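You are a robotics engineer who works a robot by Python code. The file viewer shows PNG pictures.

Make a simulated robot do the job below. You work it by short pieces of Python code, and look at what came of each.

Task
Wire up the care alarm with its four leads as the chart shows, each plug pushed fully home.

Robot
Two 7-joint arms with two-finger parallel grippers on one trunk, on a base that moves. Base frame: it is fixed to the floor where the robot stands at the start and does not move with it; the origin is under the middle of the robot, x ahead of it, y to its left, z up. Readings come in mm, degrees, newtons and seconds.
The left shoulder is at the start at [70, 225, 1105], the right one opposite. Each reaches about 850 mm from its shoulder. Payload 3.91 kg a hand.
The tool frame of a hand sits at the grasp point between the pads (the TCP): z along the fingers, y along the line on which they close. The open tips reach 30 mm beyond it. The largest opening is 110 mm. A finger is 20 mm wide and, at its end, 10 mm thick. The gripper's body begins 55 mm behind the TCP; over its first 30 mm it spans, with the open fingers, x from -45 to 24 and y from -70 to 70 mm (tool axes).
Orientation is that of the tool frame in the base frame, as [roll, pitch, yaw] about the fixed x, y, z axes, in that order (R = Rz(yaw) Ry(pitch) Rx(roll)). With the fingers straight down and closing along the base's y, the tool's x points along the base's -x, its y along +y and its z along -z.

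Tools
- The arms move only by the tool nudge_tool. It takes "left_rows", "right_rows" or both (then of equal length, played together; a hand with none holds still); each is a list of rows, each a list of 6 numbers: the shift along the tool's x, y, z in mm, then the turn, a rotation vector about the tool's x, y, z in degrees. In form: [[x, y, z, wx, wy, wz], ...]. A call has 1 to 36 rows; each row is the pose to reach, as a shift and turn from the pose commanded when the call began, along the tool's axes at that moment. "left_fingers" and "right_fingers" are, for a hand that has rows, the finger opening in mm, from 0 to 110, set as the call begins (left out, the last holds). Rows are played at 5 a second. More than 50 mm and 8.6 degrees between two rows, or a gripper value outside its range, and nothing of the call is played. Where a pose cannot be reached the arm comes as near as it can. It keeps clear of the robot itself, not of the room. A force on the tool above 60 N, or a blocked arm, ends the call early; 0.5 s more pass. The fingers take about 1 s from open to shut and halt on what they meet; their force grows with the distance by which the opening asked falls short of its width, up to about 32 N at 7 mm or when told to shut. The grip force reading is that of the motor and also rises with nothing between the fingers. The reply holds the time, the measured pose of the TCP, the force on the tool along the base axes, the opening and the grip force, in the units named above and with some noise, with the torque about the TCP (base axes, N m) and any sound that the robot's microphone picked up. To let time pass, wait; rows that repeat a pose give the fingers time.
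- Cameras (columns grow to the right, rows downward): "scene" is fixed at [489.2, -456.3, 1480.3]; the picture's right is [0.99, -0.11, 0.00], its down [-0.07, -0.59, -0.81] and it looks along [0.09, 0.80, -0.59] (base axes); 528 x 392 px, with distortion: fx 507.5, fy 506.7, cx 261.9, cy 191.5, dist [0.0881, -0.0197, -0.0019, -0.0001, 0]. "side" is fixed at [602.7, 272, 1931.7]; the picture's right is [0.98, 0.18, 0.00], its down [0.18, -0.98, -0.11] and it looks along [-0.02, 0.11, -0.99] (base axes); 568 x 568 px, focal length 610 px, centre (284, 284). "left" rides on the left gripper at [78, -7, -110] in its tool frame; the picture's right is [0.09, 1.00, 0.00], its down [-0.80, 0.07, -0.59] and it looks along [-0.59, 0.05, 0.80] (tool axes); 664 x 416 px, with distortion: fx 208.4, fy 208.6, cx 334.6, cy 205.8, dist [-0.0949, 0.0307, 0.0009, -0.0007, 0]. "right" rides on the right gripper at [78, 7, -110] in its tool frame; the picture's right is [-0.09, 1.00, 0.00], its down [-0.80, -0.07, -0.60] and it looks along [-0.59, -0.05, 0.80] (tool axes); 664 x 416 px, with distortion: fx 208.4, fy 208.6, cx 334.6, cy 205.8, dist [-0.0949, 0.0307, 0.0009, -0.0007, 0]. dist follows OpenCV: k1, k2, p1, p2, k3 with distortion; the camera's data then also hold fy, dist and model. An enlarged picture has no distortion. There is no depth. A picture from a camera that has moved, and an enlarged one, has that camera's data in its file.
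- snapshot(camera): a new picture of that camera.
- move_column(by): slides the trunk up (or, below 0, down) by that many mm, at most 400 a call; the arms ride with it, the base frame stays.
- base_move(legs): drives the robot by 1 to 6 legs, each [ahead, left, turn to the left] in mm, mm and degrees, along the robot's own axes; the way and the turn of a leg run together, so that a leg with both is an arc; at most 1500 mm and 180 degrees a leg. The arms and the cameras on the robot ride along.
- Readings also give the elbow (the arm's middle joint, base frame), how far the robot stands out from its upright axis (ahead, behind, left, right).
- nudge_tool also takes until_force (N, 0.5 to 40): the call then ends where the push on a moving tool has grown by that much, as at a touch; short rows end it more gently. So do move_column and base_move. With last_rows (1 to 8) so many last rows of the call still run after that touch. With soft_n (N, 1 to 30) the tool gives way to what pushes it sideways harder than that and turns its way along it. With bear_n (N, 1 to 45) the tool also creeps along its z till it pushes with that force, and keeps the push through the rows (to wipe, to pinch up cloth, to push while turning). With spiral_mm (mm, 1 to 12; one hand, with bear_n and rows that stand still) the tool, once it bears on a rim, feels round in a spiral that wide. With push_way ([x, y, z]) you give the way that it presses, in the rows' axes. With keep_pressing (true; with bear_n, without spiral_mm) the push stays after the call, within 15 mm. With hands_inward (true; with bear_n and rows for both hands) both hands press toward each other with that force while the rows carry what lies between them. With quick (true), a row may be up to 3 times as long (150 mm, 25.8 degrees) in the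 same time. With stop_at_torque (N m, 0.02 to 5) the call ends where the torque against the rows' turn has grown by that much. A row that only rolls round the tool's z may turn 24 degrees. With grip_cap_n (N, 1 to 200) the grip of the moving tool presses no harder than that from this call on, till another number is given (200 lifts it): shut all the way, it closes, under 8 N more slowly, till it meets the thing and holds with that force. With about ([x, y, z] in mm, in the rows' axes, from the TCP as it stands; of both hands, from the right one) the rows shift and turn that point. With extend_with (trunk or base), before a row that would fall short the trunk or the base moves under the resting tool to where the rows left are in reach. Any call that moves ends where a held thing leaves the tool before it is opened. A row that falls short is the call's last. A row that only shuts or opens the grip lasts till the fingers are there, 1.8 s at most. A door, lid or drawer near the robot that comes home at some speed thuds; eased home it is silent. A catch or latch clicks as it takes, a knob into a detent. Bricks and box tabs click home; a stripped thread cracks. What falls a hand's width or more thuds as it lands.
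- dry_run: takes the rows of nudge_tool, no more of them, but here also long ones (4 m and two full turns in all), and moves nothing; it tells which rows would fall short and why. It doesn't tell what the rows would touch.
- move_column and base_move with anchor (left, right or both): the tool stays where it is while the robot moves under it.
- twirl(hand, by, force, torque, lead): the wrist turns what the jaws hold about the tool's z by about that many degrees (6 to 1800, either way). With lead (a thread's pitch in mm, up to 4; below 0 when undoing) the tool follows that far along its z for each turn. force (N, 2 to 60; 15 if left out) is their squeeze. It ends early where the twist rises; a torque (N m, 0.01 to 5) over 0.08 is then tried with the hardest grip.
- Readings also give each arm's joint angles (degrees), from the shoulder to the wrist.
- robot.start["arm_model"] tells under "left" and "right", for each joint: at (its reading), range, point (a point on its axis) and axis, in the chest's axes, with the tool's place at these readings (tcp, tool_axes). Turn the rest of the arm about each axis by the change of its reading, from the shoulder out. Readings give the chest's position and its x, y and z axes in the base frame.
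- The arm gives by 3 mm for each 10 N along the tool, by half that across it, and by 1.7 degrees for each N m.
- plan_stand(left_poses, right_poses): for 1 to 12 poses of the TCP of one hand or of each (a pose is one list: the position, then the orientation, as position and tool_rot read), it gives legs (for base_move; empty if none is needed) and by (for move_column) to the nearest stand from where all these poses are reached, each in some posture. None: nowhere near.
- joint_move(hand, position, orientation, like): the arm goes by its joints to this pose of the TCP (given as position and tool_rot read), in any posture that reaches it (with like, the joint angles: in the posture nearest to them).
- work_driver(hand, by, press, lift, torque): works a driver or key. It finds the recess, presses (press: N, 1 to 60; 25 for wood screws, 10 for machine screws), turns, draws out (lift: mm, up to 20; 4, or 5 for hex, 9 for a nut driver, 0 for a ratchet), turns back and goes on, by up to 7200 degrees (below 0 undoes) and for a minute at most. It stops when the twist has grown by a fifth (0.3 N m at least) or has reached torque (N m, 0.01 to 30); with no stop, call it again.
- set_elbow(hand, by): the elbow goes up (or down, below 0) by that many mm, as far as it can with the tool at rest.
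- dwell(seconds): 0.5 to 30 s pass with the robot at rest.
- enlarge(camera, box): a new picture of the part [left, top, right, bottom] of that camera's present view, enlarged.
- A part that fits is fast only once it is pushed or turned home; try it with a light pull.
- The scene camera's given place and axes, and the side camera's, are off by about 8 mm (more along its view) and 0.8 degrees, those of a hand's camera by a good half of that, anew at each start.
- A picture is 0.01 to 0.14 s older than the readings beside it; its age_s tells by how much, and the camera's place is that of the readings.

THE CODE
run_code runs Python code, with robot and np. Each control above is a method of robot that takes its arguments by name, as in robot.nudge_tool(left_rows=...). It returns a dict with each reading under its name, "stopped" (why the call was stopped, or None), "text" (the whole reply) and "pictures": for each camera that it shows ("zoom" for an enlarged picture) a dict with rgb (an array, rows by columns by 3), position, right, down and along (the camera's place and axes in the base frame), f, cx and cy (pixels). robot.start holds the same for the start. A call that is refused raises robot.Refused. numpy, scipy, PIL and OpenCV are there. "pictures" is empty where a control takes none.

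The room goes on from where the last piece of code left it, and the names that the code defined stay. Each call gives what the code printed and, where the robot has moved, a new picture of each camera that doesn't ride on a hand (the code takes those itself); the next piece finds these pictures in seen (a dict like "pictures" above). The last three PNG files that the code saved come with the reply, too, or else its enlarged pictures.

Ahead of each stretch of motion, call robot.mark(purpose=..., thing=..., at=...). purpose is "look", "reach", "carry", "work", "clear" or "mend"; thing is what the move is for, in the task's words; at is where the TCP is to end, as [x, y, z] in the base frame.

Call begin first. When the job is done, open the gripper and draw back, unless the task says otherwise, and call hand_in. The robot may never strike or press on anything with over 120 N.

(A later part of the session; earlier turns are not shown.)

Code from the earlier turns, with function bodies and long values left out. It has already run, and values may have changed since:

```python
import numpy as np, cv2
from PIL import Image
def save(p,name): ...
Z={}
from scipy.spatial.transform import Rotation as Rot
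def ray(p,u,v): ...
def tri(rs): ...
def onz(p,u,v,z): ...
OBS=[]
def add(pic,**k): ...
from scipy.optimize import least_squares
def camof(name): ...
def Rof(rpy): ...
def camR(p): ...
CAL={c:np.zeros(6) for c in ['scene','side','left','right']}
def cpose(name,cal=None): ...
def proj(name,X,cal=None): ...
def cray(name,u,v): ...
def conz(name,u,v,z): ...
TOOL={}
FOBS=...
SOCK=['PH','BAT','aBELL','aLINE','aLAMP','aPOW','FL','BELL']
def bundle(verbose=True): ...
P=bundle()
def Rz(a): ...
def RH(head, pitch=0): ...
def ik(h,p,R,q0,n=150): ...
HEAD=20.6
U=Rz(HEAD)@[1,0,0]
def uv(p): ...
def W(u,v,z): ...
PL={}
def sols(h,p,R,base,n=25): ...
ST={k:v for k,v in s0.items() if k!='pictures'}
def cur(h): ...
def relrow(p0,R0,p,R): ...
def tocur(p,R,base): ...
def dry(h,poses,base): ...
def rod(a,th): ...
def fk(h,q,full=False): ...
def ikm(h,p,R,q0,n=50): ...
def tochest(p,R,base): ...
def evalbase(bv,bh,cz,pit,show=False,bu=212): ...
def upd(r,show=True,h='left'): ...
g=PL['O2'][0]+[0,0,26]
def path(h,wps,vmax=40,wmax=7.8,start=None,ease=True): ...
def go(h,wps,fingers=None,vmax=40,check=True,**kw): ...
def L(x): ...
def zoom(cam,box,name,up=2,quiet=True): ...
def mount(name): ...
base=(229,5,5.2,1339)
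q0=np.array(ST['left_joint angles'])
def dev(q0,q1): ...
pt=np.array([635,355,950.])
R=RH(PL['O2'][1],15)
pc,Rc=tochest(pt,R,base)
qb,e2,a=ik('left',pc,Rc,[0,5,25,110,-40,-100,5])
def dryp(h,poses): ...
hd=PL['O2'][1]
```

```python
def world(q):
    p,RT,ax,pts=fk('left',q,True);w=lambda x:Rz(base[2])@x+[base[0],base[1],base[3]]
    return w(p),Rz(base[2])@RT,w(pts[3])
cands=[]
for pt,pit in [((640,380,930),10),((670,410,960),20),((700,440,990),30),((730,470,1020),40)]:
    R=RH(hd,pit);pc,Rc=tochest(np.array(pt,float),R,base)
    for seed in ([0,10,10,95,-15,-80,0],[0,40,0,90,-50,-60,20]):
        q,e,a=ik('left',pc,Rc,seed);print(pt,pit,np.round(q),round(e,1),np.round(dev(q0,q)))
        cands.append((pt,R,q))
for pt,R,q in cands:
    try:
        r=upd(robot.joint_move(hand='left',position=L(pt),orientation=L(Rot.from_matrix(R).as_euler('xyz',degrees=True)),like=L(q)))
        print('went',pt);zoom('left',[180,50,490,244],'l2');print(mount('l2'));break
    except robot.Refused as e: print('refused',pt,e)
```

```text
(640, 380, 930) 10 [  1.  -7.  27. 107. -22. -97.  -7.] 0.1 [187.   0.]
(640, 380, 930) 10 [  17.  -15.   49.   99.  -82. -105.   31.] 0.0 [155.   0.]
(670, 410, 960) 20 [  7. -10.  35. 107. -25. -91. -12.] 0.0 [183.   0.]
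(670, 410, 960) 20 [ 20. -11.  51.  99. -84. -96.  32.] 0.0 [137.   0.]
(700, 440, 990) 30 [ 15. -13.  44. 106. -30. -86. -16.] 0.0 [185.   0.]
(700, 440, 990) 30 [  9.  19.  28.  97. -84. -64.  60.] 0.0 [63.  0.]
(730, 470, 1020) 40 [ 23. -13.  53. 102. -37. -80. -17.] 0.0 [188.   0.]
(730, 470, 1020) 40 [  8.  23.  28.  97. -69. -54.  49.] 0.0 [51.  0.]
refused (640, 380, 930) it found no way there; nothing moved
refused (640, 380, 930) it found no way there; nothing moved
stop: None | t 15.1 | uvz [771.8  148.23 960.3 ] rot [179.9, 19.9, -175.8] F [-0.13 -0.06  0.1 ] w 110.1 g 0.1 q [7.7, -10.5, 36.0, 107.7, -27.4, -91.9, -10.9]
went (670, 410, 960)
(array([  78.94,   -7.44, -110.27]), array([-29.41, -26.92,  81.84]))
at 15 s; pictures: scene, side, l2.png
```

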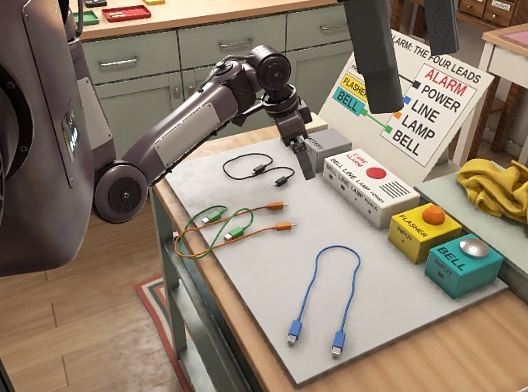

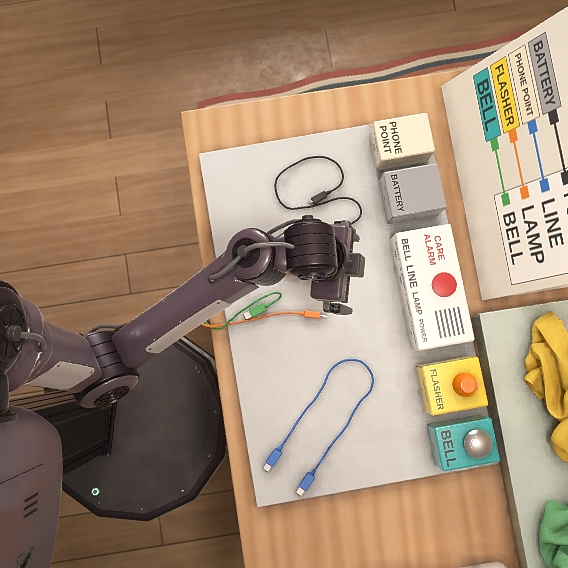

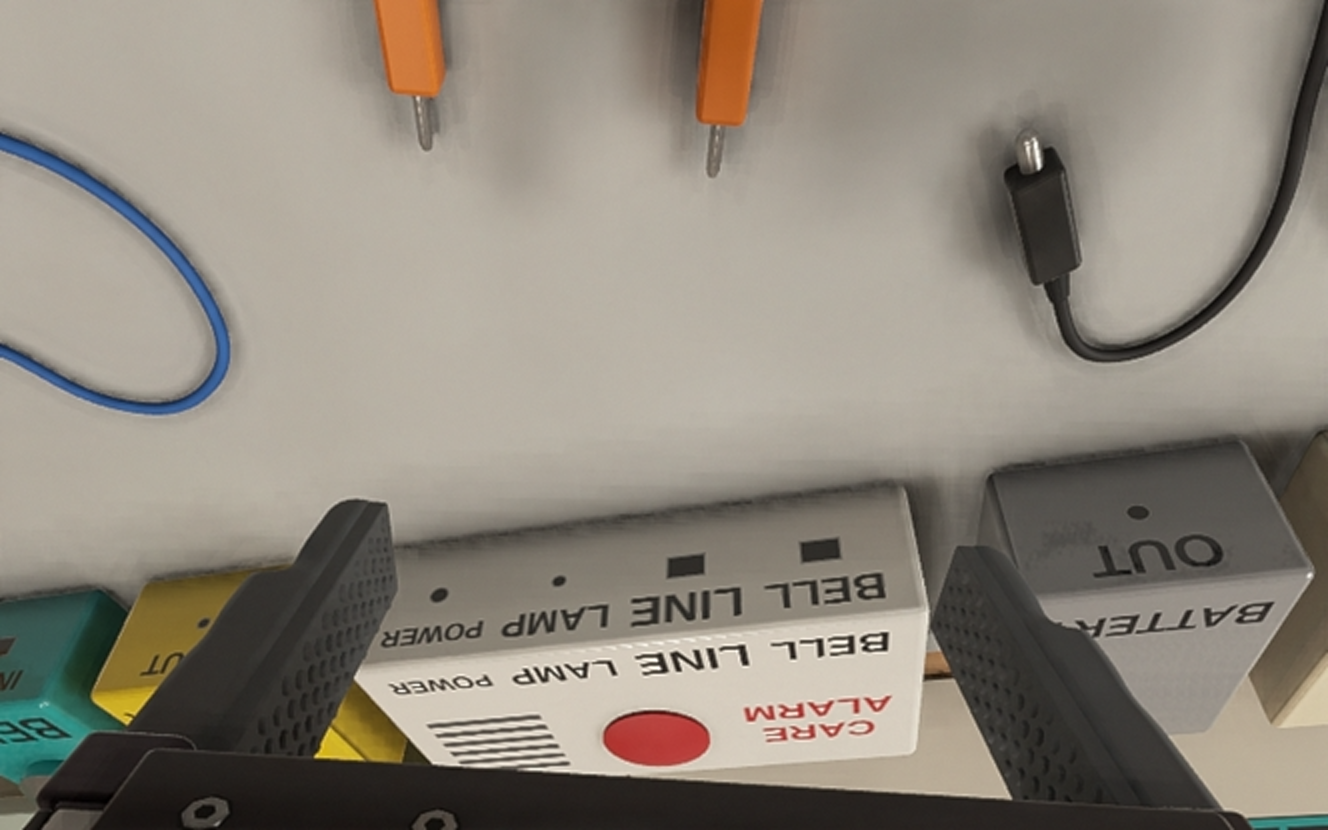

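```python
def blob(name,u,v,r=22,dark=True):
    im=Z[name]['im'] if 'im' in Z[name] else cv2.resize(np.asarray(Z[name]['rgb']).astype(np.uint8),None,fx=2,fy=2,interpolation=cv2.INTER_CUBIC)
    u0,v0=int(max(u-r,0)),int(max(v-r,0));a=im[v0:int(v+r),u0:int(u+r)].astype(float).max(2)
    c=np.median(a[int(v-v0)-1:int(v-v0)+2,int(u-u0)-1:int(u-u0)+2]);bg=np.percentile(a,75)
    m=(a<(c+bg)/2).astype(np.uint8);n,lab=cv2.connectedComponents(m);k=lab[int(v-v0),int(u-u0)]
    ys,xs=np.nonzero(lab==k);return (round(u0+xs.mean()+.5,1),round(v0+ys.mean()+.5,1))
o={n:blob('l2',*p,r) for n,p,r in [('aPOW',(439,595),16),('aLAMP',(559,580),14),('aLINE',(686,566),28),('aBELL',(820,550),28),('BAT',(1137,512),18),('FL',(203,623),10)]}
print(o);add('l2',**o);add('l2',O2t=(427,144),O1t=(712,170),K2t=(1028,142))
FOBS+= [('l2',(10,-55,30),386,504),('l2',(-10,-55,30),398,587),('l2',(10,55,30),957,547),('l2',(-10,55,30),931,628)]
FOBS[:]=[f for f in FOBS if f[0]!='l0']
STOP={}
def stopof(n): return n.split('_')[0].rstrip('abcdefgh') if n[0] in 'lr' else None
def cpose(name,cal=None):
    p=Z[name];cal=cal or CAL;c=cal[camof(name)]+cal.get(stopof(name),0)
    if 'R' not in p: p['R']=camR(p)
    R=p['R']
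    return np.array(p['position'])+R@c[:3], R@cv2.Rodrigues(np.radians(c[3:]))[0]
MOUNT={'left':np.array([78,-7.4,-110.]),'right':np.array([78,7.4,-110.])}
def toolpose(name):
    # tool pose implied by the camera's given pose
    p=Z[name];h=camof(name)
    Rm=np.mean([TOOL[n][1].T@camR(Z[n]) for n in TOOL if camof(n)==h],0);u_,_,vt=np.linalg.svd(Rm);Rm=u_@vt
    R=camR(p)@Rm.T;return np.array(p['position'])-R@MOUNT[h],R
def bundle(verbose=True):
    names=sorted(set(o[0] for o in OBS if sum(1 for q in OBS if q[0]==o[0])>1))
    pics=sorted(set(o[1] for o in OBS))
    for p in pics:
        if stopof(p): CAL.setdefault(stopof(p),np.zeros(6))
    cams=list(CAL);nc=6*len(cams)
    X0=[tri([cray(p,u,v) for m,p,u,v in OBS if m==n])[0] for n in names]
    x0=np.concatenate([CAL[c] for c in cams]+X0)
    byp={p:([names.index(m) for m,q,u,v in OBS if q==p and m in names],np.array([(u,v) for m,q,u,v in OBS if q==p and m in names])) for p in pics}
    TP={p:toolpose(p) for p,q,u,v in FOBS}
    def fres(cal):
        out=[]
        for p,q,u,v in FOBS:
            t,R=TP[p];out.append(proj(p,t+R@np.array(q),{camof(p):cal[camof(p)]})-[u,v])
        return np.array(out)
    def res(x):
        cal={c:x[6*i:6*i+6] for i,c in enumerate(cams)};X=x[nc:].reshape(-1,3);r=[]
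        for p in pics:
            if len(byp[p][0]): r.append(((proj(p,X[byp[p][0]],cal)-byp[p][1])/1.5).ravel())
        r.append((fres(cal)/[2,5]).ravel())
        for c in cams:
            r.append(cal[c]/(np.array([5,5,9,.5,.5,.5]) if c in('scene','side') else np.array([3,3,4,.3,.3,.3]) if c in ('left','right') else np.array([.5,.5,.5,.08,.08,.08])))
        zs=np.array([X[names.index(n),2] for n in SOCK]);r.append((zs-zs.mean())/0.2)
        zs=np.array([X[names.index(n),2] for n in ['C1','C2']]);r.append((zs-zs.mean())/0.5)
        zs=np.array([X[names.index(n),2] for n in ['O1t','O2t','K1t','K2t','O1r','O2r','K1r','K2r']]);r.append((zs-zs.mean())/0.5)
        return np.concatenate(r)
    s=least_squares(res,x0,loss='soft_l1',max_nfev=25)
    for i,c in enumerate(cams): CAL[c]=s.x[6*i:6*i+6]
    P={n:s.x[nc+3*i:nc+3+3*i] for i,n in enumerate(names)}
    if verbose:
        print('cost',s.cost);[print(c,CAL[c]) for c in cams]
        for n in names:
            bad=[(p,L(proj(p,P[n])-[u,v])) for m,p,u,v in OBS if m==n and np.abs(proj(p,P[n])-[u,v]).max()>3]
            if n in SOCK+['C1','C2'] or bad: print(n,P[n],uv(P[n]),bad)
        print(fres(CAL).ravel())
    return P
P=bundle()
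for n in ['O1','O2','K1','K2']:
    d=P[n+'t']-P[n+'r'];d/=np.linalg.norm(d);PL[n]=(P[n+'r']+d*25,np.degrees(np.arctan2(d[1],d[0])));print(n,PL[n])
hd=PL['O2'][1];g=PL['O2'][0]+[0,0,26]
for n in SOCK:
    print(n,dryp('left',[(g+[0,0,60],RH(hd)),(g,RH(hd)),(g+[0,0,60],RH(hd)),(P[n]-18*U+[0,0,26],RH(HEAD))]))
for n in ['G1','G2','K1','K2','B1','B2']:
    c,a=PL[n];print(n,dryp('left',[(c+[0,0,120],RH(a/2)),(c+[0,0,100],RH(a)),(c+[0,0,26],RH(a))]))
```

```text
{'aPOW': (np.float64(439.4), np.float64(595.1)), 'aLAMP': (np.float64(559.2), np.float64(581.2)), 'aLINE': (np.float64(685.8), np.float64(566.2)), 'aBELL': (np.float64(820.4), np.float64(550.4)), 'BAT': (np.float64(1138.1), np.float64(512.7)), 'FL': (np.float64(203.6), np.float64(623.4))}
cost 60.16198667544234
scene [ 0.06 -7.45 -4.35  0.37  0.6  -0.06]
side [-1.11 -0.16 -1.73 -0.04 -0.33  0.04]
left [-1.13  0.9  -5.33  0.37 -0.14  0.21]
right [-3.07 -3.26  0.26 -0.49 -0.12 -0.26]
l0 [ 0.02  0.25  0.23 -0.01 -0.01  0.05]
l1 [-0.07  0.05 -0.12  0.    0.   -0.07]
l2 [ 0.17 -0.4  -0.14  0.04  0.02  0.02]
r0 [-0.09  0.07 -0.03 -0.03 -0.01 -0.02]
B1c [601.13  67.   820.26] [ 586.27 -148.79  820.26] [('r0_f', [-2.4, 7.2])]
BAT [726.35 573.05 841.  ] [881.53 280.85 841.  ] []
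BELL [884.04 151.61 840.98] [ 880.85 -169.13  840.98] []
C1 [599.88 -12.67 808.96] [ 557.07 -222.93  808.96] [('r0_f', [1.9, 3.1])]
C2 [368.75 604.36 808.66] [557.81 435.98 808.66] []
FL [849.05 245.41 840.99] [881.11 -69.01 840.99] []
K2t [636.59 490.61 817.51] [768.5  235.26 817.51] [('r0_bk', [-0.4, -3.5])]
O1r [604.26 411.66 816.96] [710.46 172.74 816.96] [('l1b', [-0.4, -3.4])]
O1t [655.82 416.09 816.77] [760.29 158.74 816.77] [('r0_bk', [-0.5, 3.1]), ('r0_og', [-0.4, 3.9])]
O2r [609.61 340.47 816.73] [690.42 104.21 816.73] [('l0', [-2.5, -3.1]), ('l1b', [-0.5, -3.5])]
PH [691.03 666.62 840.97] [881.39 380.86 840.97] [('r0_bk', [0.0, 3.7])]
aBELL [762.44 476.53 841.06] [881.35 177.8  841.06] []
aLAMP [796.06 386.55 841.08] [881.16  81.75 841.08] []
aLINE [779.2  431.58 841.05] [881.22 129.83 841.05] []
aPOW [812.75 341.75 841.05] [881.03  33.94 841.05] []
[-0.35 -3.22  0.82  0.43  0.49 -3.2  -0.86  3.89  0.36 -2.5  -0.58  5.71  0.78 -2.16 -1.25  2.38]
O1 (array([629.17, 413.8 , 816.87]), np.float64(4.9141670434434515))
O2 (array([634.54, 342.33, 816.73]), np.float64(4.271229548109282))
K1 (array([608.1 , 560.22, 817.18]), np.float64(-140.86786841745607))
K2 (array([653.89, 504.67, 817.44]), np.float64(-140.90575674183373))
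PH left hand would fall short: row 1, 3 (row 1: the arm would meet the robot's body; short by 22.0 mm and 4.0 degrees; another posture of the arm reaches the last pose; with extend_with the robot looks for a place from which the rows are in reach)
BAT left hand would fall short: row 1, 3 (row 1: the arm would meet the robot's body; short by 22.0 mm and 4.0 degrees; another posture of the arm reaches the last pose; with extend_with the robot looks for a place from which the rows are in reach)
aBELL left hand would fall short: row 1, 3 (row 1: the arm would meet the robot's body; short by 22.0 mm and 4.0 degrees; another posture of the arm reaches the last pose; with extend_with the robot looks for a place from which the rows are in reach)
aLINE left hand would fall short: row 1, 3 (row 1: the arm would meet the robot's body; short by 22.0 mm and 4.0 degrees; another posture of the arm reaches the last pose; with extend_with the robot looks for a place from which the rows are in reach)
aLAMP left hand would fall short: row 1, 3 (row 1: the arm would meet the robot's body; short by 22.0 mm and 4.0 degrees; another posture of the arm reaches the last pose; with extend_with the robot looks for a place from which the rows are in reach)
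aPOW left hand would fall short: row 1, 3, 4 (row 1: the arm would meet the robot's body; short by 22.0 mm and 4.0 degrees; another posture of the arm reaches the last pose; with extend_with the robot looks for a place from which the rows are in reach)
FL left hand would fall short: row 1, 3, 4 (row 1: the arm would meet the robot's body; short by 22.0 mm and 4.0 degrees; another posture of the arm reaches the last pose; with extend_with the robot looks for a place from which the rows are in reach)
BELL left hand would fall short: row 1, 3, 4 (row 1: the arm would meet the robot's body; short by 22.0 mm and 4.0 degrees; another posture of the arm reaches the last pose; with extend_with the robot looks for a place from which the rows are in reach)
G1 left hand would fall short: row 2, 3 (row 2: the arm would meet the robot's body; short by 3.0 mm and 9.0 degrees; another posture of the arm reaches the last pose; with extend_with the robot looks for a place from which the rows are in reach)
G2 every row is in reach
K1 every row is in reach
K2 every row is in reach
B1 every row is in reach
B2 every row is in reach
at 15 s; pictures: scene, side
```

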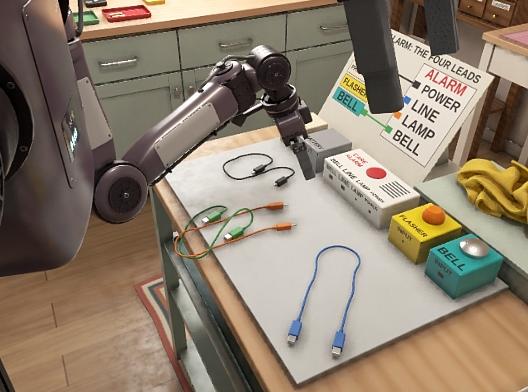

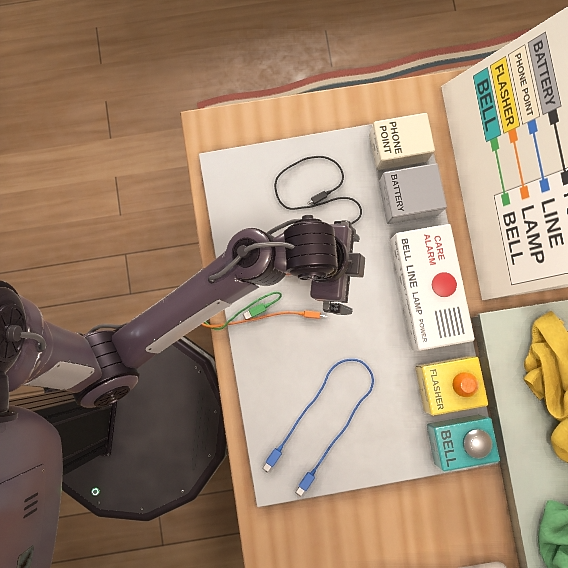

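```python
import re
def sh(t): return 'ok' if 'every row' in t else re.sub(r'left hand would fall short: |; with extend_with.*|\(1 is at the shoulder\)','',t)
for pit in (0,8,15,20):
    R=RH(hd,pit)
    print(pit,'g+60',sh(dryp('left',[(PL['O2'][0]-R[:,2]*26+[0,0,60],R)])))
    print(pit,'g',sh(dryp('left',[(PL['O2'][0]-R[:,2]*26,R)])))
    R=RH(HEAD,pit)
    for n in ['aLAMP','aPOW','FL','BELL','PH']:
        print('   ',pit,n,sh(dryp('left',[(P[n]-60*U-R[:,2]*26+[0,0,30],R),(P[n]-18*U-R[:,2]*26,R)])))
print('turned',sh(dryp('left',[(g+[0,0,60],RH(-90))])))
```

```text
0 g+60 row 1 (row 1: the arm would meet the robot's body; short by 22.0 mm and 4.0 degrees; another posture of the arm reaches the last pose
0 g ok
    0 aLAMP ok
    0 aPOW ok
    0 FL ok
    0 BELL ok
    0 PH ok
8 g+60 ok
8 g ok
    8 aLAMP ok
    8 aPOW ok
    8 FL ok
    8 BELL ok
    8 PH ok
15 g+60 ok
15 g ok
    15 aLAMP ok
    15 aPOW ok
    15 FL ok
    15 BELL ok
    15 PH ok
20 g+60 ok
20 g ok
    20 aLAMP ok
    20 aPOW ok
    20 FL ok
    20 BELL ok
    20 PH ok
turned ok
at 15 s; pictures: scene, side
```

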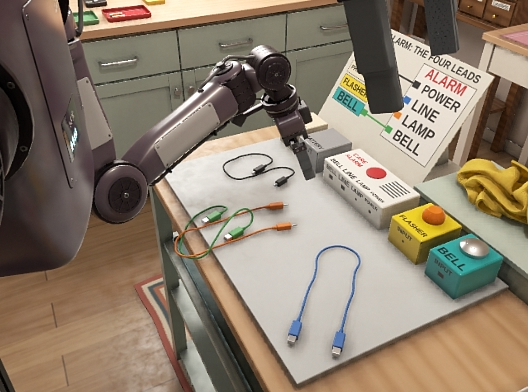

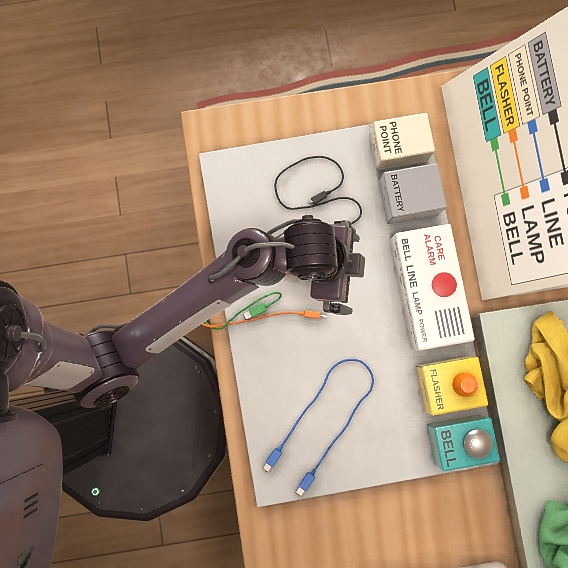

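```python
PIT=8
def gp(c,head,back=2,depth=25):
    R=RH(head,PIT);return c-Rz(head)@[back,0,0]-R[:,2]*depth
def view(cam,X,name,span):
    """enlarge round a base-frame point; span: width in mm"""
    p=robot.snapshot(camera=cam)['pictures'][cam];R=camR(p);c=CAL[cam]
    q=(np.asarray(X)-(np.array(p['position'])+R@c[:3]))@(R@cv2.Rodrigues(np.radians(c[3:]))[0])
    K=np.array([[p['f'],0,p['cx']],[0,p.get('fy',p['f']),p['cy']],[0,0,1]])
    u,v=cv2.projectPoints(q[None],np.zeros(3),np.zeros(3),K,np.array(p.get('dist',np.zeros(5)),float))[0].ravel()
    H,Wd=p['rgb'].shape[:2];w=max(span*p['f']/q[2],Wd/6);hh=w*H/Wd
    u=np.clip(u,w/2,Wd-w/2);v=np.clip(v,hh/2,H-hh/2)
    return zoom(cam,np.round([u-w/2,v-hh/2,u+w/2,v+hh/2]),name)
def mark(name,pts,col=(0,255,255)):
    im=Z[name]['im'].copy()
    for X in pts:
        u,v=proj(name,np.array(X));cv2.drawMarker(im,(int(round(u-.5)),int(round(v-.5))),col,cv2.MARKER_CROSS,9,1)
    Image.fromarray(im).save(name+'.png')
def tips(h='left'):
    t,R=cur(h);w=ST[h+'_width']/2
    return [t+R@[a,b*w,30] for a in(10,-10) for b in (1,-1)]
g=gp(*PL['O2'])
robot.mark(purpose='reach',thing='orange lead, flasher-end plug',at=L(g))
r=go('left',[(g+[8,10,62],hd,13),(g+[0,0,30],hd,PIT)],fingers=34)
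view('left',PL['O2'][0]+[10,0,10],'l3',110);mark('l3',[P['O2t'],P['O2r']]+tips());print(mount('l3'))
view('scene',PL['O2'][0]+[0,0,20],'s3',110);mark('s3',[P['O2t'],P['O2r']]+tips())
```

```text
stop: None | t 16.6 | uvz [710.35  99.   870.6 ] rot [-180.0, 8.2, -175.5] F [-0.36 -0.4   0.4 ] w 34.2 g 0.2 q [-5.2, -4.4, 19.7, 103.0, -22.8, -88.7, 1.8]
    {"left joints allow a turn about the tool's z of": [220.0, -260.0]}
(array([  77.91,   -7.94, -110.04]), array([-29.47, -26.95,  81.93]))
at 17 s; pictures: scene, side, l3.png, s3.png
```

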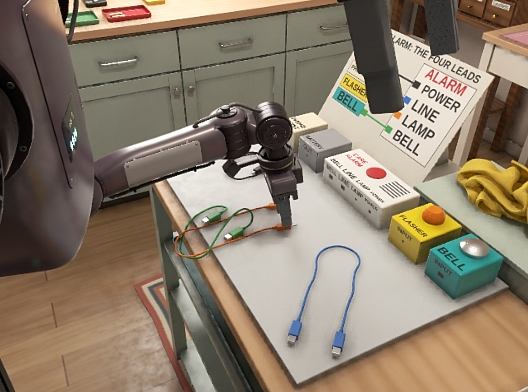

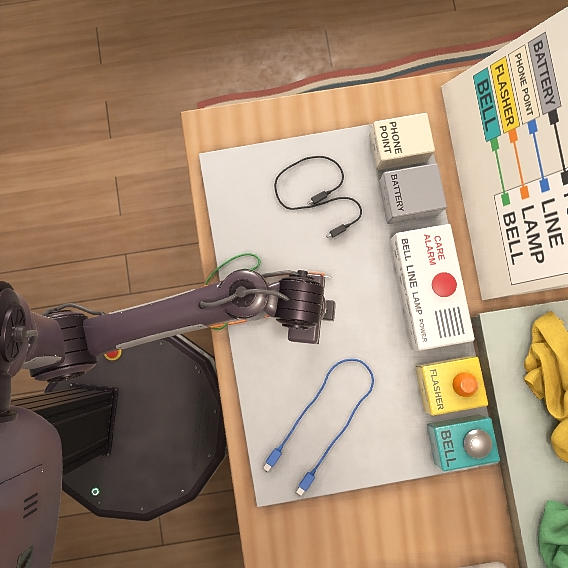

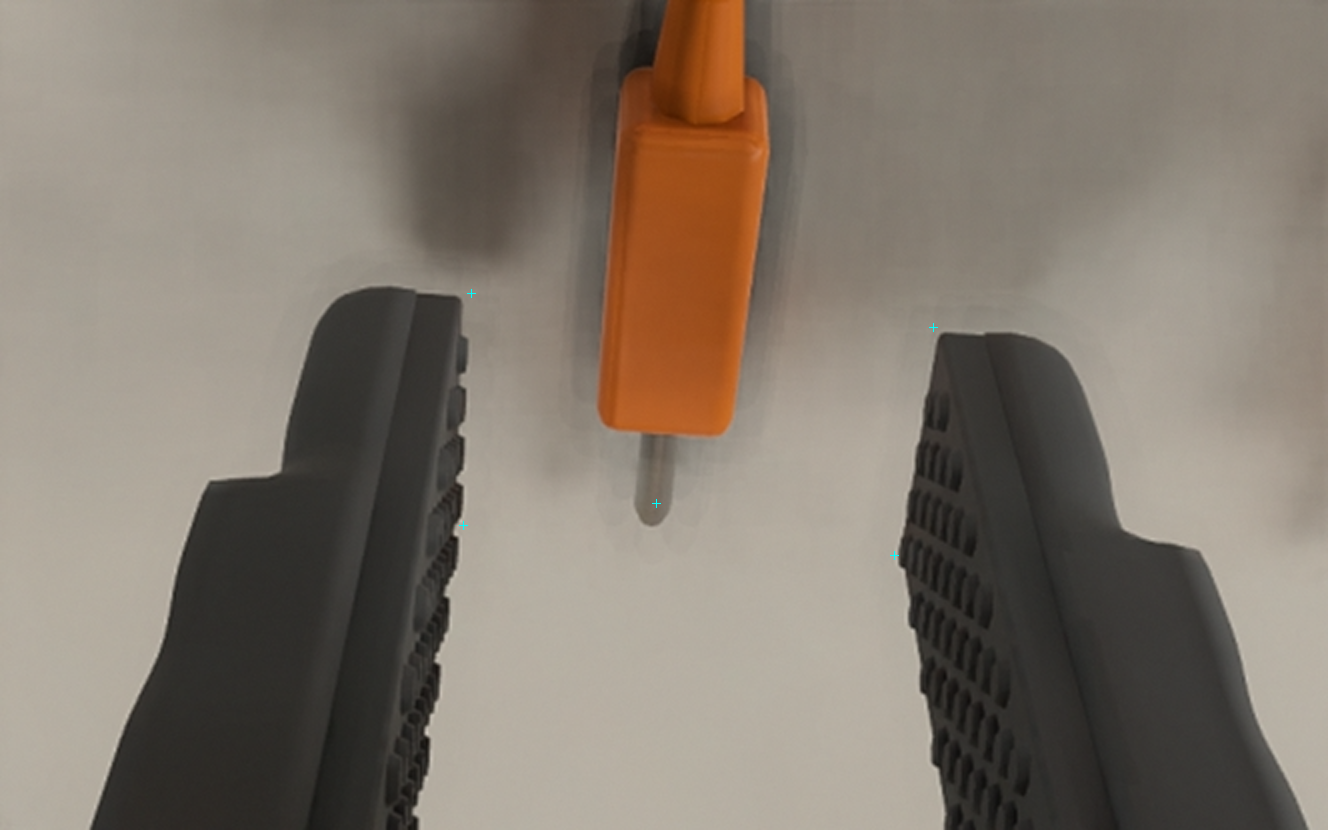

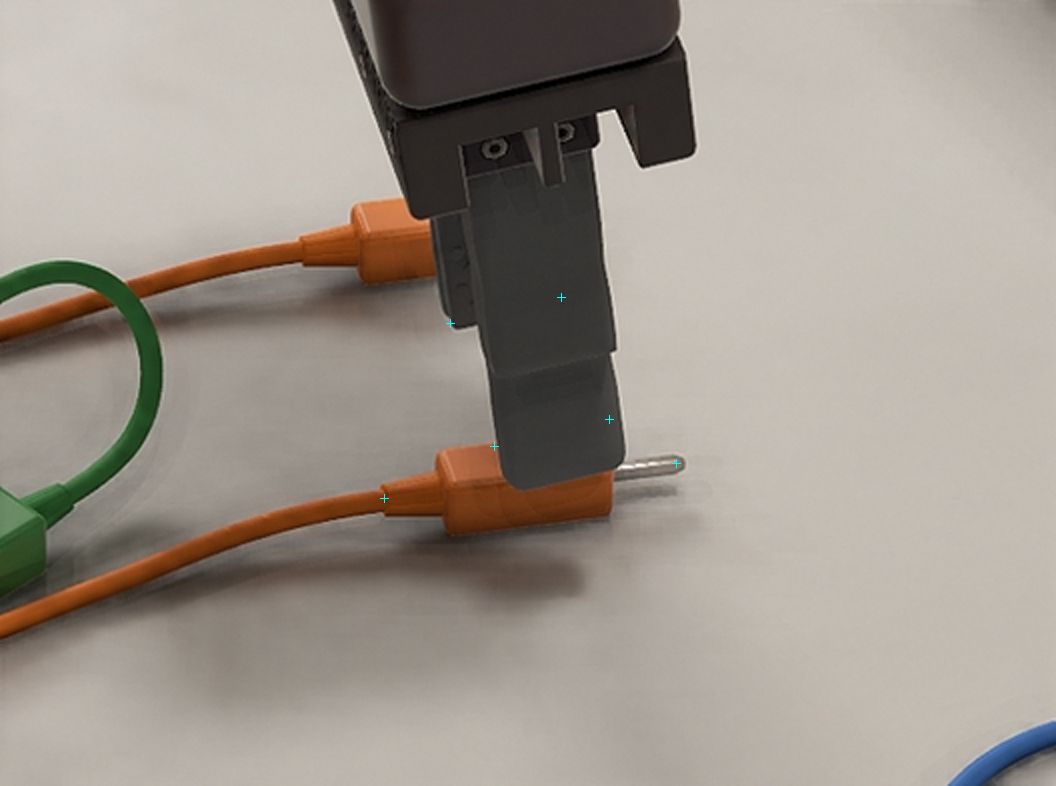

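```python
FOBS[:]=[(p,(np.sign(q[0])*9.6,np.sign(q[1])*55.75,30),u,v) for p,q,u,v in FOBS]
FOBS+=[('l3',(9.6,-17.75,30),460,296),('l3',(9.6,17.75,30),941,333)]
add('l3',O2t=(652,508))
P=bundle()
for n in ['O1','O2','K1','K2']:
    d=P[n+'t']-P[n+'r'];d/=np.linalg.norm(d);PL[n]=(P[n+'r']+d*25,np.degrees(np.arctan2(d[1],d[0])))
print(PL['O2'])
g=gp(*PL['O2'])
r=go('left',[(g,hd,PIT)],vmax=16)
def grip(w=0,n=1):
    return upd(robot.nudge_tool(left_rows=[[0]*6]*n,left_fingers=w))
grip(0)
view('left',PL['O2'][0]+[10,0,0],'l4',90);mark('l4',[P['O2t'],P['O2r']]+tips());print(mount('l4'))
view('scene',PL['O2'][0]+[0,0,10],'s4',110);mark('s4',[P['O2t'],P['O2r']]+tips())
```

```text
cost 61.623645679486714
scene [-0.47 -8.79 -5.23  0.36  0.6  -0.04]
side [-1.19 -0.37 -2.92 -0.05 -0.37  0.06]
left [-1.16  1.33 -6.84  0.38 -0.17  0.2 ]
right [-2.97 -3.03 -1.77 -0.5  -0.16 -0.25]
l0 [-0.02  0.26  0.21 -0.02 -0.02  0.05]
l1 [-0.07  0.01 -0.1   0.01  0.   -0.06]
l2 [ 0.06 -0.11 -0.09  0.01  0.01  0.02]
r0 [-0.15  0.08  0.   -0.03 -0.02 -0.02]
l3 [ 0.21 -0.19 -0.02  0.02  0.02  0.  ]
B1c [600.35  66.75 822.03] [ 585.44 -148.74  822.03] [('r0_f', [-2.4, 7.4])]
BAT [725.58 572.54 842.62] [880.63 280.64 842.62] []
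BELL [883.14 151.29 842.6 ] [ 879.91 -169.11  842.6 ] []
C1 [599.08 -12.89 810.77] [ 556.24 -222.85  810.77] [('r0_f', [2.1, 3.2])]
C2 [368.14 603.88 810.45] [557.07 435.74 810.45] []
FL [848.18 245.05 842.61] [880.17 -69.05 842.61] []
K2t [635.84 490.15 819.19] [767.64 235.1  819.19] [('r0_bk', [-0.5, -3.5])]
O1r [603.51 411.26 818.66] [709.63 172.63 818.66] [('l1b', [-0.3, -3.4])]
O1t [655.05 415.68 818.45] [759.42 158.63 818.45] [('r0_bk', [-0.5, 3.0]), ('r0_og', [-0.5, 3.9])]
O2r [608.85 340.1  818.45] [689.58 104.13 818.45] [('l0', [-2.4, -3.2]), ('s_o', [1.6, -3.0]), ('l1b', [-0.4, -3.5])]
PH [690.3  666.05 842.58] [880.51 380.59 842.58] [('r0_bk', [0.2, 3.6])]
aBELL [761.64 476.07 842.68] [880.44 177.66 842.68] []
aLAMP [795.24 386.14 842.7 ] [880.25  81.65 842.7 ] []
aLINE [778.39 431.14 842.66] [880.31 129.71 842.66] []
aPOW [811.91 341.35 842.67] [880.1   33.86 842.67] []
[ 0.24 -0.69 -0.19 -2.22  0.31 -0.68 -0.16  0.92 -0.55 -1.42 -1.95  2.42  1.35 -1.03  0.61 -0.6   2.72  1.01 -3.79 -0.05]
(array([633.78, 341.94, 818.46]), np.float64(4.233548987871718))
stop: None | t 17.6 | uvz [706.09  96.75 846.7 ] rot [-180.0, 8.3, -175.6] F [0.88 1.49 3.7 ] w 34.3 g 0.1 q [-6.5, -2.6, 17.9, 99.6, -21.8, -84.2, 3.0]
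    {"left joints allow a turn about the tool's z of": [270.0, -170.0]}
stop: None | t 18.6 | uvz [706.32  97.09 844.9 ] rot [179.9, 7.7, -175.6] F [-1.79 -1.36  4.9 ] w 11.0 g 31.6 q [-6.2, -2.6, 17.8, 99.2, -21.8, -84.8, 3.0]
    {'left_mean force': [-0.21, -1.03, 4.35], 'right_mean force': [0.03, 0.11, 0.01], "left joints allow a turn about the tool's z of": [270.0, -170.0]}
(array([  77.99,   -9.38, -109.86]), array([-29.34, -27.03,  81.88]))
at 19 s; pictures: scene, side, l4.png, s4.png
```

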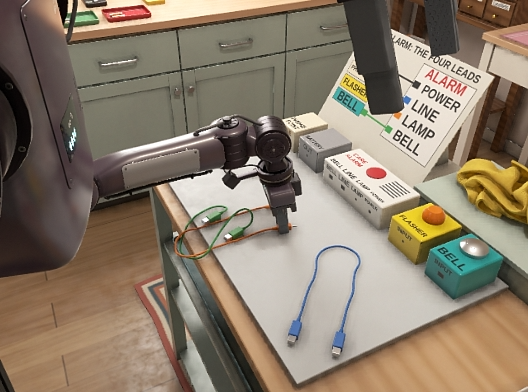

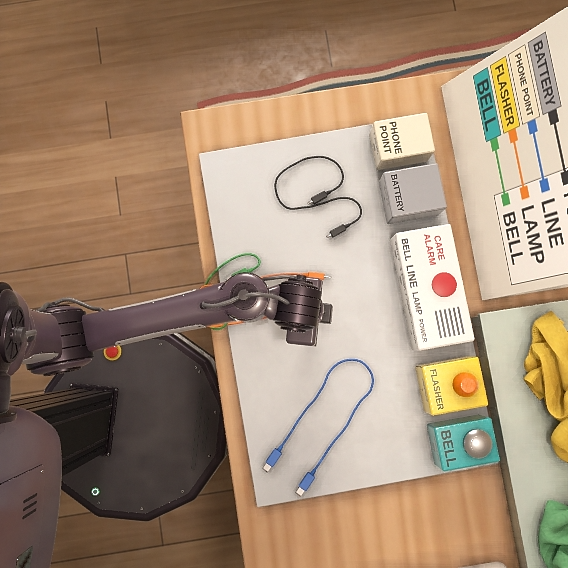

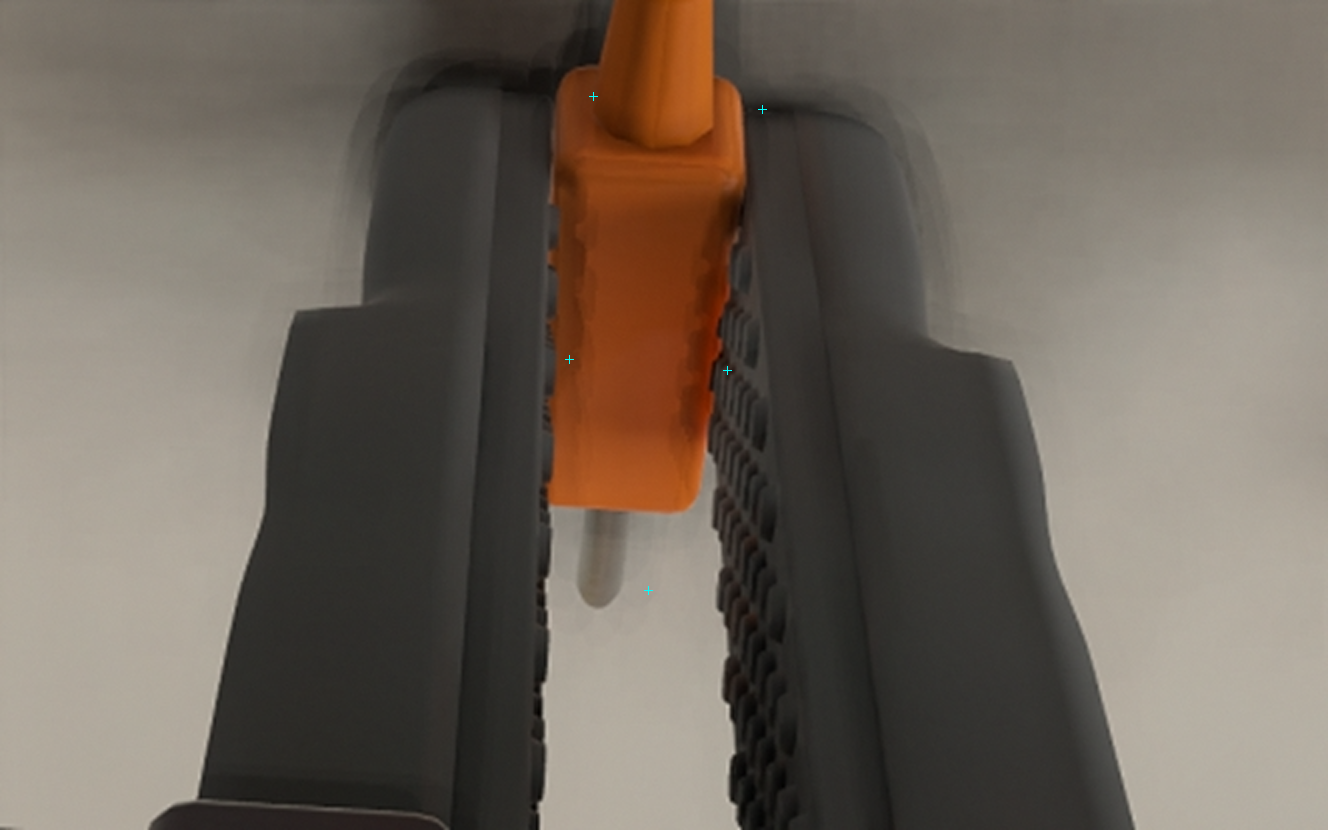

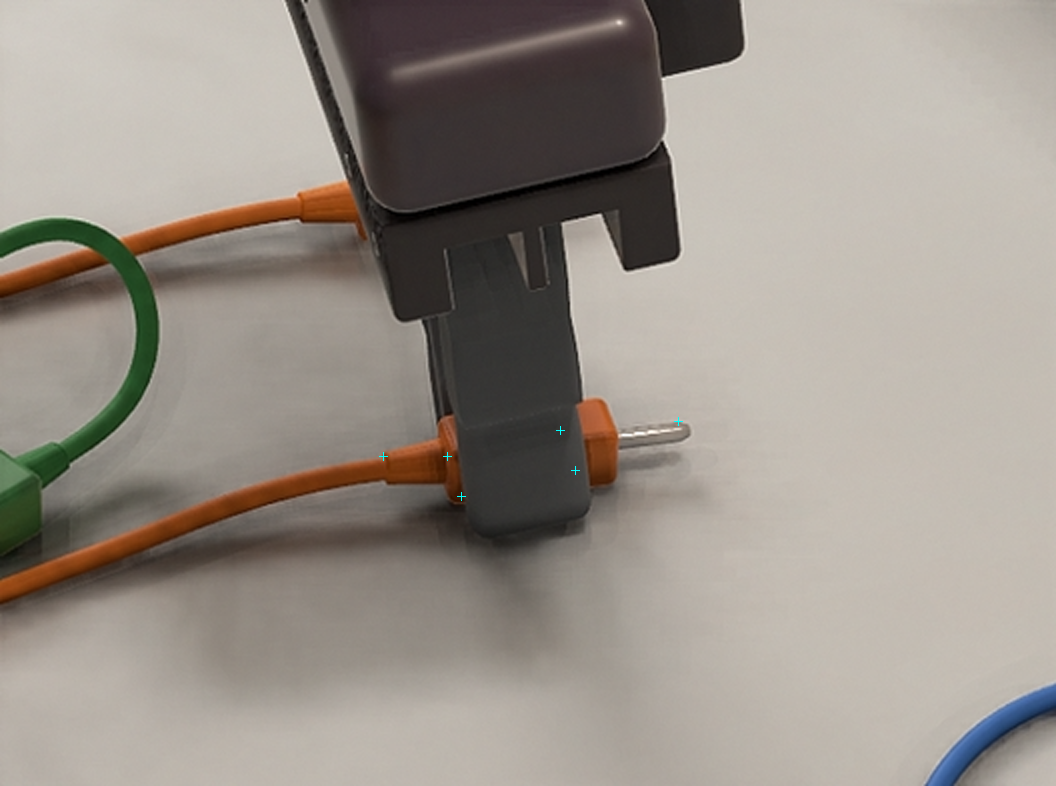

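```python
MLOG=[]
def sync(h='left'):
    """pose of the tool from the hand camera's data (steadier than one noisy reading)"""
    p=robot.snapshot(camera=h)['pictures'][h];t,R=cur(h)
    MLOG.append((R.T@(p['position']-t),R.T@camR(p)))
    Rm=np.mean([m[1] for m in MLOG]+[TOOL[n][1].T@camR(Z[n]) for n in ['l0','l1','l2','l3']],0);u_,_,vt=np.linalg.svd(Rm);Rm=u_@vt
    R=camR(p)@Rm.T;t=np.array(p['position'])-R@MOUNT[h]
    ST[h+'_position']=t;ST[h+'_tool_rot']=Rot.from_matrix(R).as_euler('xyz',degrees=True)
    return t,R
t,R=sync();print(t,uv(t),ST['left_tool_rot'],'target',g,'corner z',(t+R@[10,0,30])[2])
x,e=tri([cray('l4',598,588),cray('s4',683,432)]);print(x,e,P['O2t'])
tipT=R.T@(x+Rz(hd)@[1.75,0,0]-t);print('tip in tool',tipT)
def at_socket(n,gap,tipT,head=HEAD,pit=PIT):
    R=RH(head,pit);return P[n]-gap*U-R@tipT
tg=at_socket('FL',8,tipT)
robot.mark(purpose='carry',thing='orange plug to the flasher input',at=L(tg))
r=go('left',[(t+[4,-2,25],hd,PIT),(t*.5+tg*.5+[-10,0,32],(hd+HEAD)/2+3,PIT),(tg-22*U+[0,0,6],HEAD,PIT),(tg,HEAD,PIT)],vmax=30)
t,R=sync();print(uv(t),uv(tg),ST['left_tool_rot'])
def look(n,k,tipT=None):
    t,R=cur('left');pts=[P[n]]+([t+R@tipT] if tipT is not None else [])
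    view('left',P[n]-12*U,'l%d'%k,80);mark('l%d'%k,pts)
    view('scene',P[n]-20*U,'s%d'%k,90);mark('s%d'%k,pts)
    for nm in ('l%d'%k,'s%d'%k): print(nm,[L(proj(nm,p)) for p in pts])
look('FL',5,tipT)
```

```text
[627.18 337.36 844.74] [705.77  95.12 844.74] [ 179.93    7.69 -175.6 ] target [628.32 341.54 843.21] corner z 813.6727704986585
[660.79 340.2  818.94] [0.15936512154221216, 0.15936512154245464] [660.71 343.94 818.46]
tip in tool [-31.71   0.23  30.32]
stop: None | t 21.1 | uvz [836.82 -67.33 871.2 ] rot [-179.6, 8.2, -159.5] F [ 0.14 -0.48  0.2 ] w 11.0 g 31.9 q [24.7, 0.0, -8.0, 66.5, -4.4, -83.1, 27.2]
    {"left joints allow a turn about the tool's z of": [340.0, -120.0]}
[836.06 -66.67 870.48] [836.55 -69.27 868.22] [-179.59    8.19 -159.48]
l5 [[650.0, 523.9], [687.8, 473.0]]
s5 [[635.7, 350.8], [587.0, 346.7]]
at 21 s; pictures: scene, side, l5.png, s5.png
```

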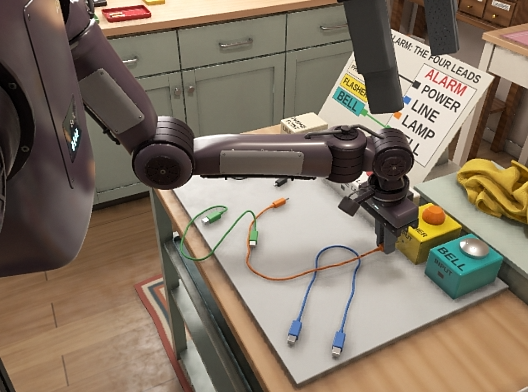

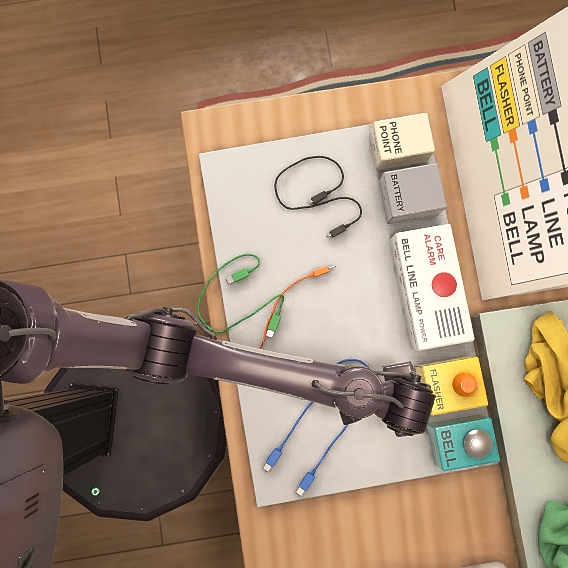

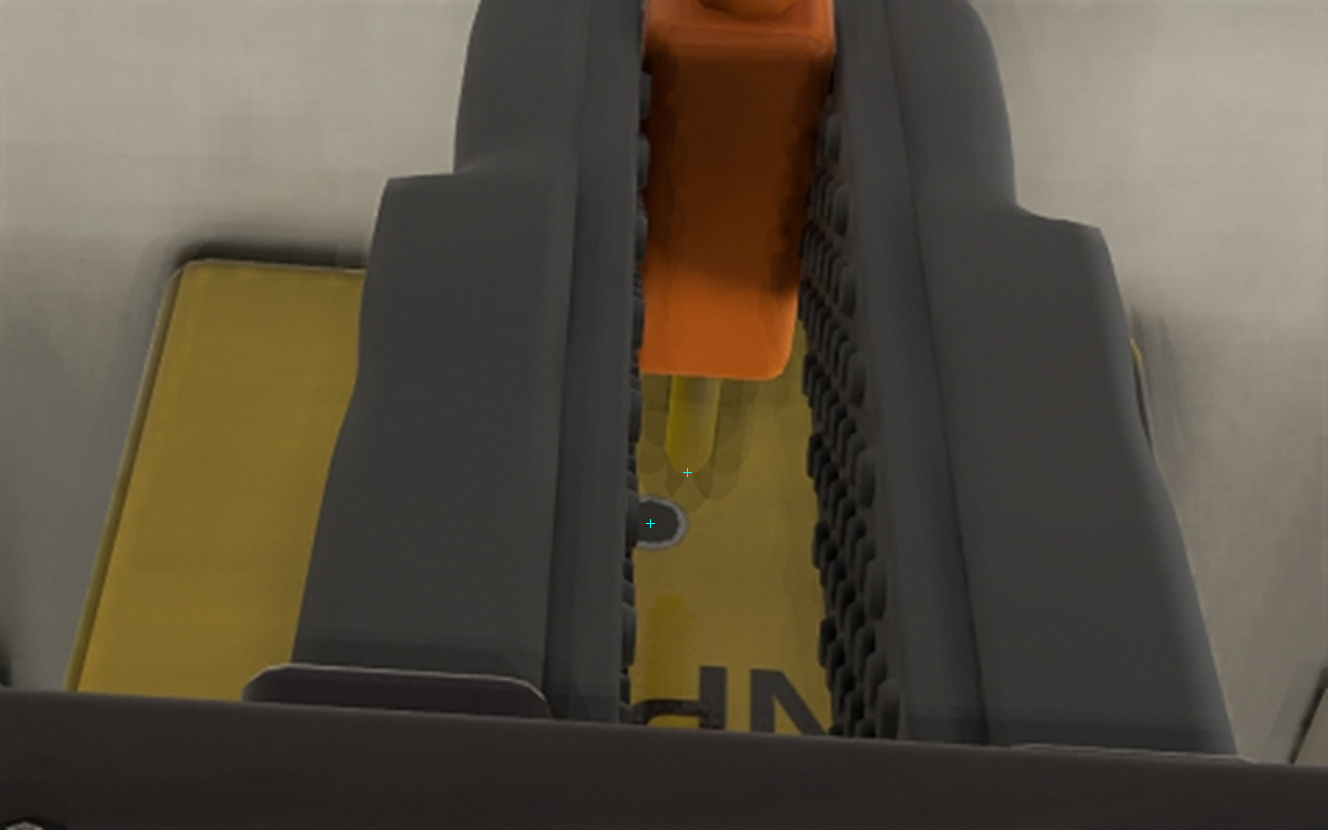

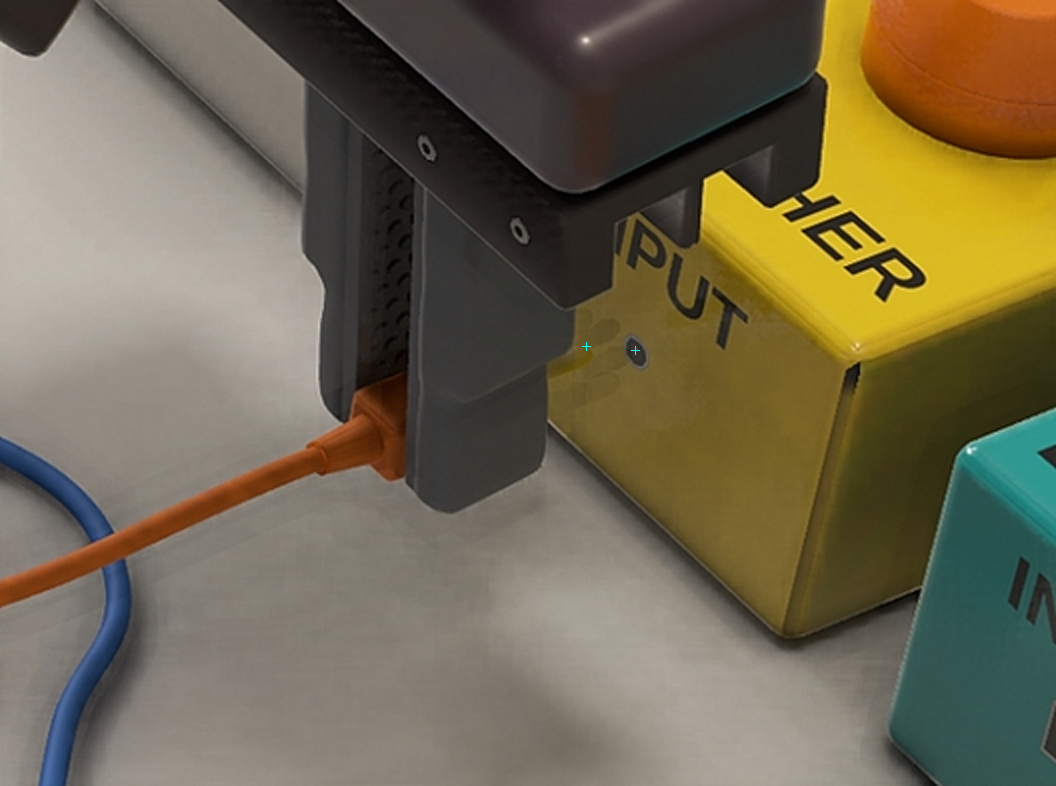

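```python
def crop(name,u,v,r=90,k=5,out=None,pts=()):
    im=Z[name]['im'];u0,v0=int(u-r),int(v-r*.75);a=im[v0:v0+int(1.5*r),u0:u0+2*r].astype(float)
    lo,hi=np.percentile(a,1,axis=(0,1)),np.percentile(a,99.5,axis=(0,1));a=np.clip((a-lo)/(hi-lo),0,1)*255
    a=cv2.resize(a.astype(np.uint8),None,fx=k,fy=k,interpolation=cv2.INTER_CUBIC)
    for x in range((u0//20+1)*20,u0+2*r,20):
        cv2.line(a,((x-u0)*k,0),((x-u0)*k,10),(255,0,0),1);cv2.putText(a,str(x),((x-u0)*k-14,24),0,.45,(255,0,0),1)
    for y in range((v0//20+1)*20,v0+int(1.5*r),20):
        cv2.line(a,(0,(y-v0)*k),(10,(y-v0)*k),(255,0,0),1);cv2.putText(a,str(y),(12,(y-v0)*k+5),0,.45,(255,0,0),1)
    for p in pts: cv2.drawMarker(a,(int((p[0]-u0)*k),int((p[1]-v0)*k)),(0,255,255),cv2.MARKER_CROSS,12,1)
    Image.fromarray(a).save(out or name+'_c.png');print(name,'origin',u0,v0,'scale',k)
t,R=sync();print(uv(t),ST['left_tool_rot'])
crop('s5',595,355,70,7);crop('l5',680,470,130,4)
```

```text
[836.06 -66.67 870.48] [-179.59    8.19 -159.48]
s5 origin 525 302 scale 7
l5 origin 550 372 scale 4
at 21 s; pictures: s5_c.png, l5_c.png
```

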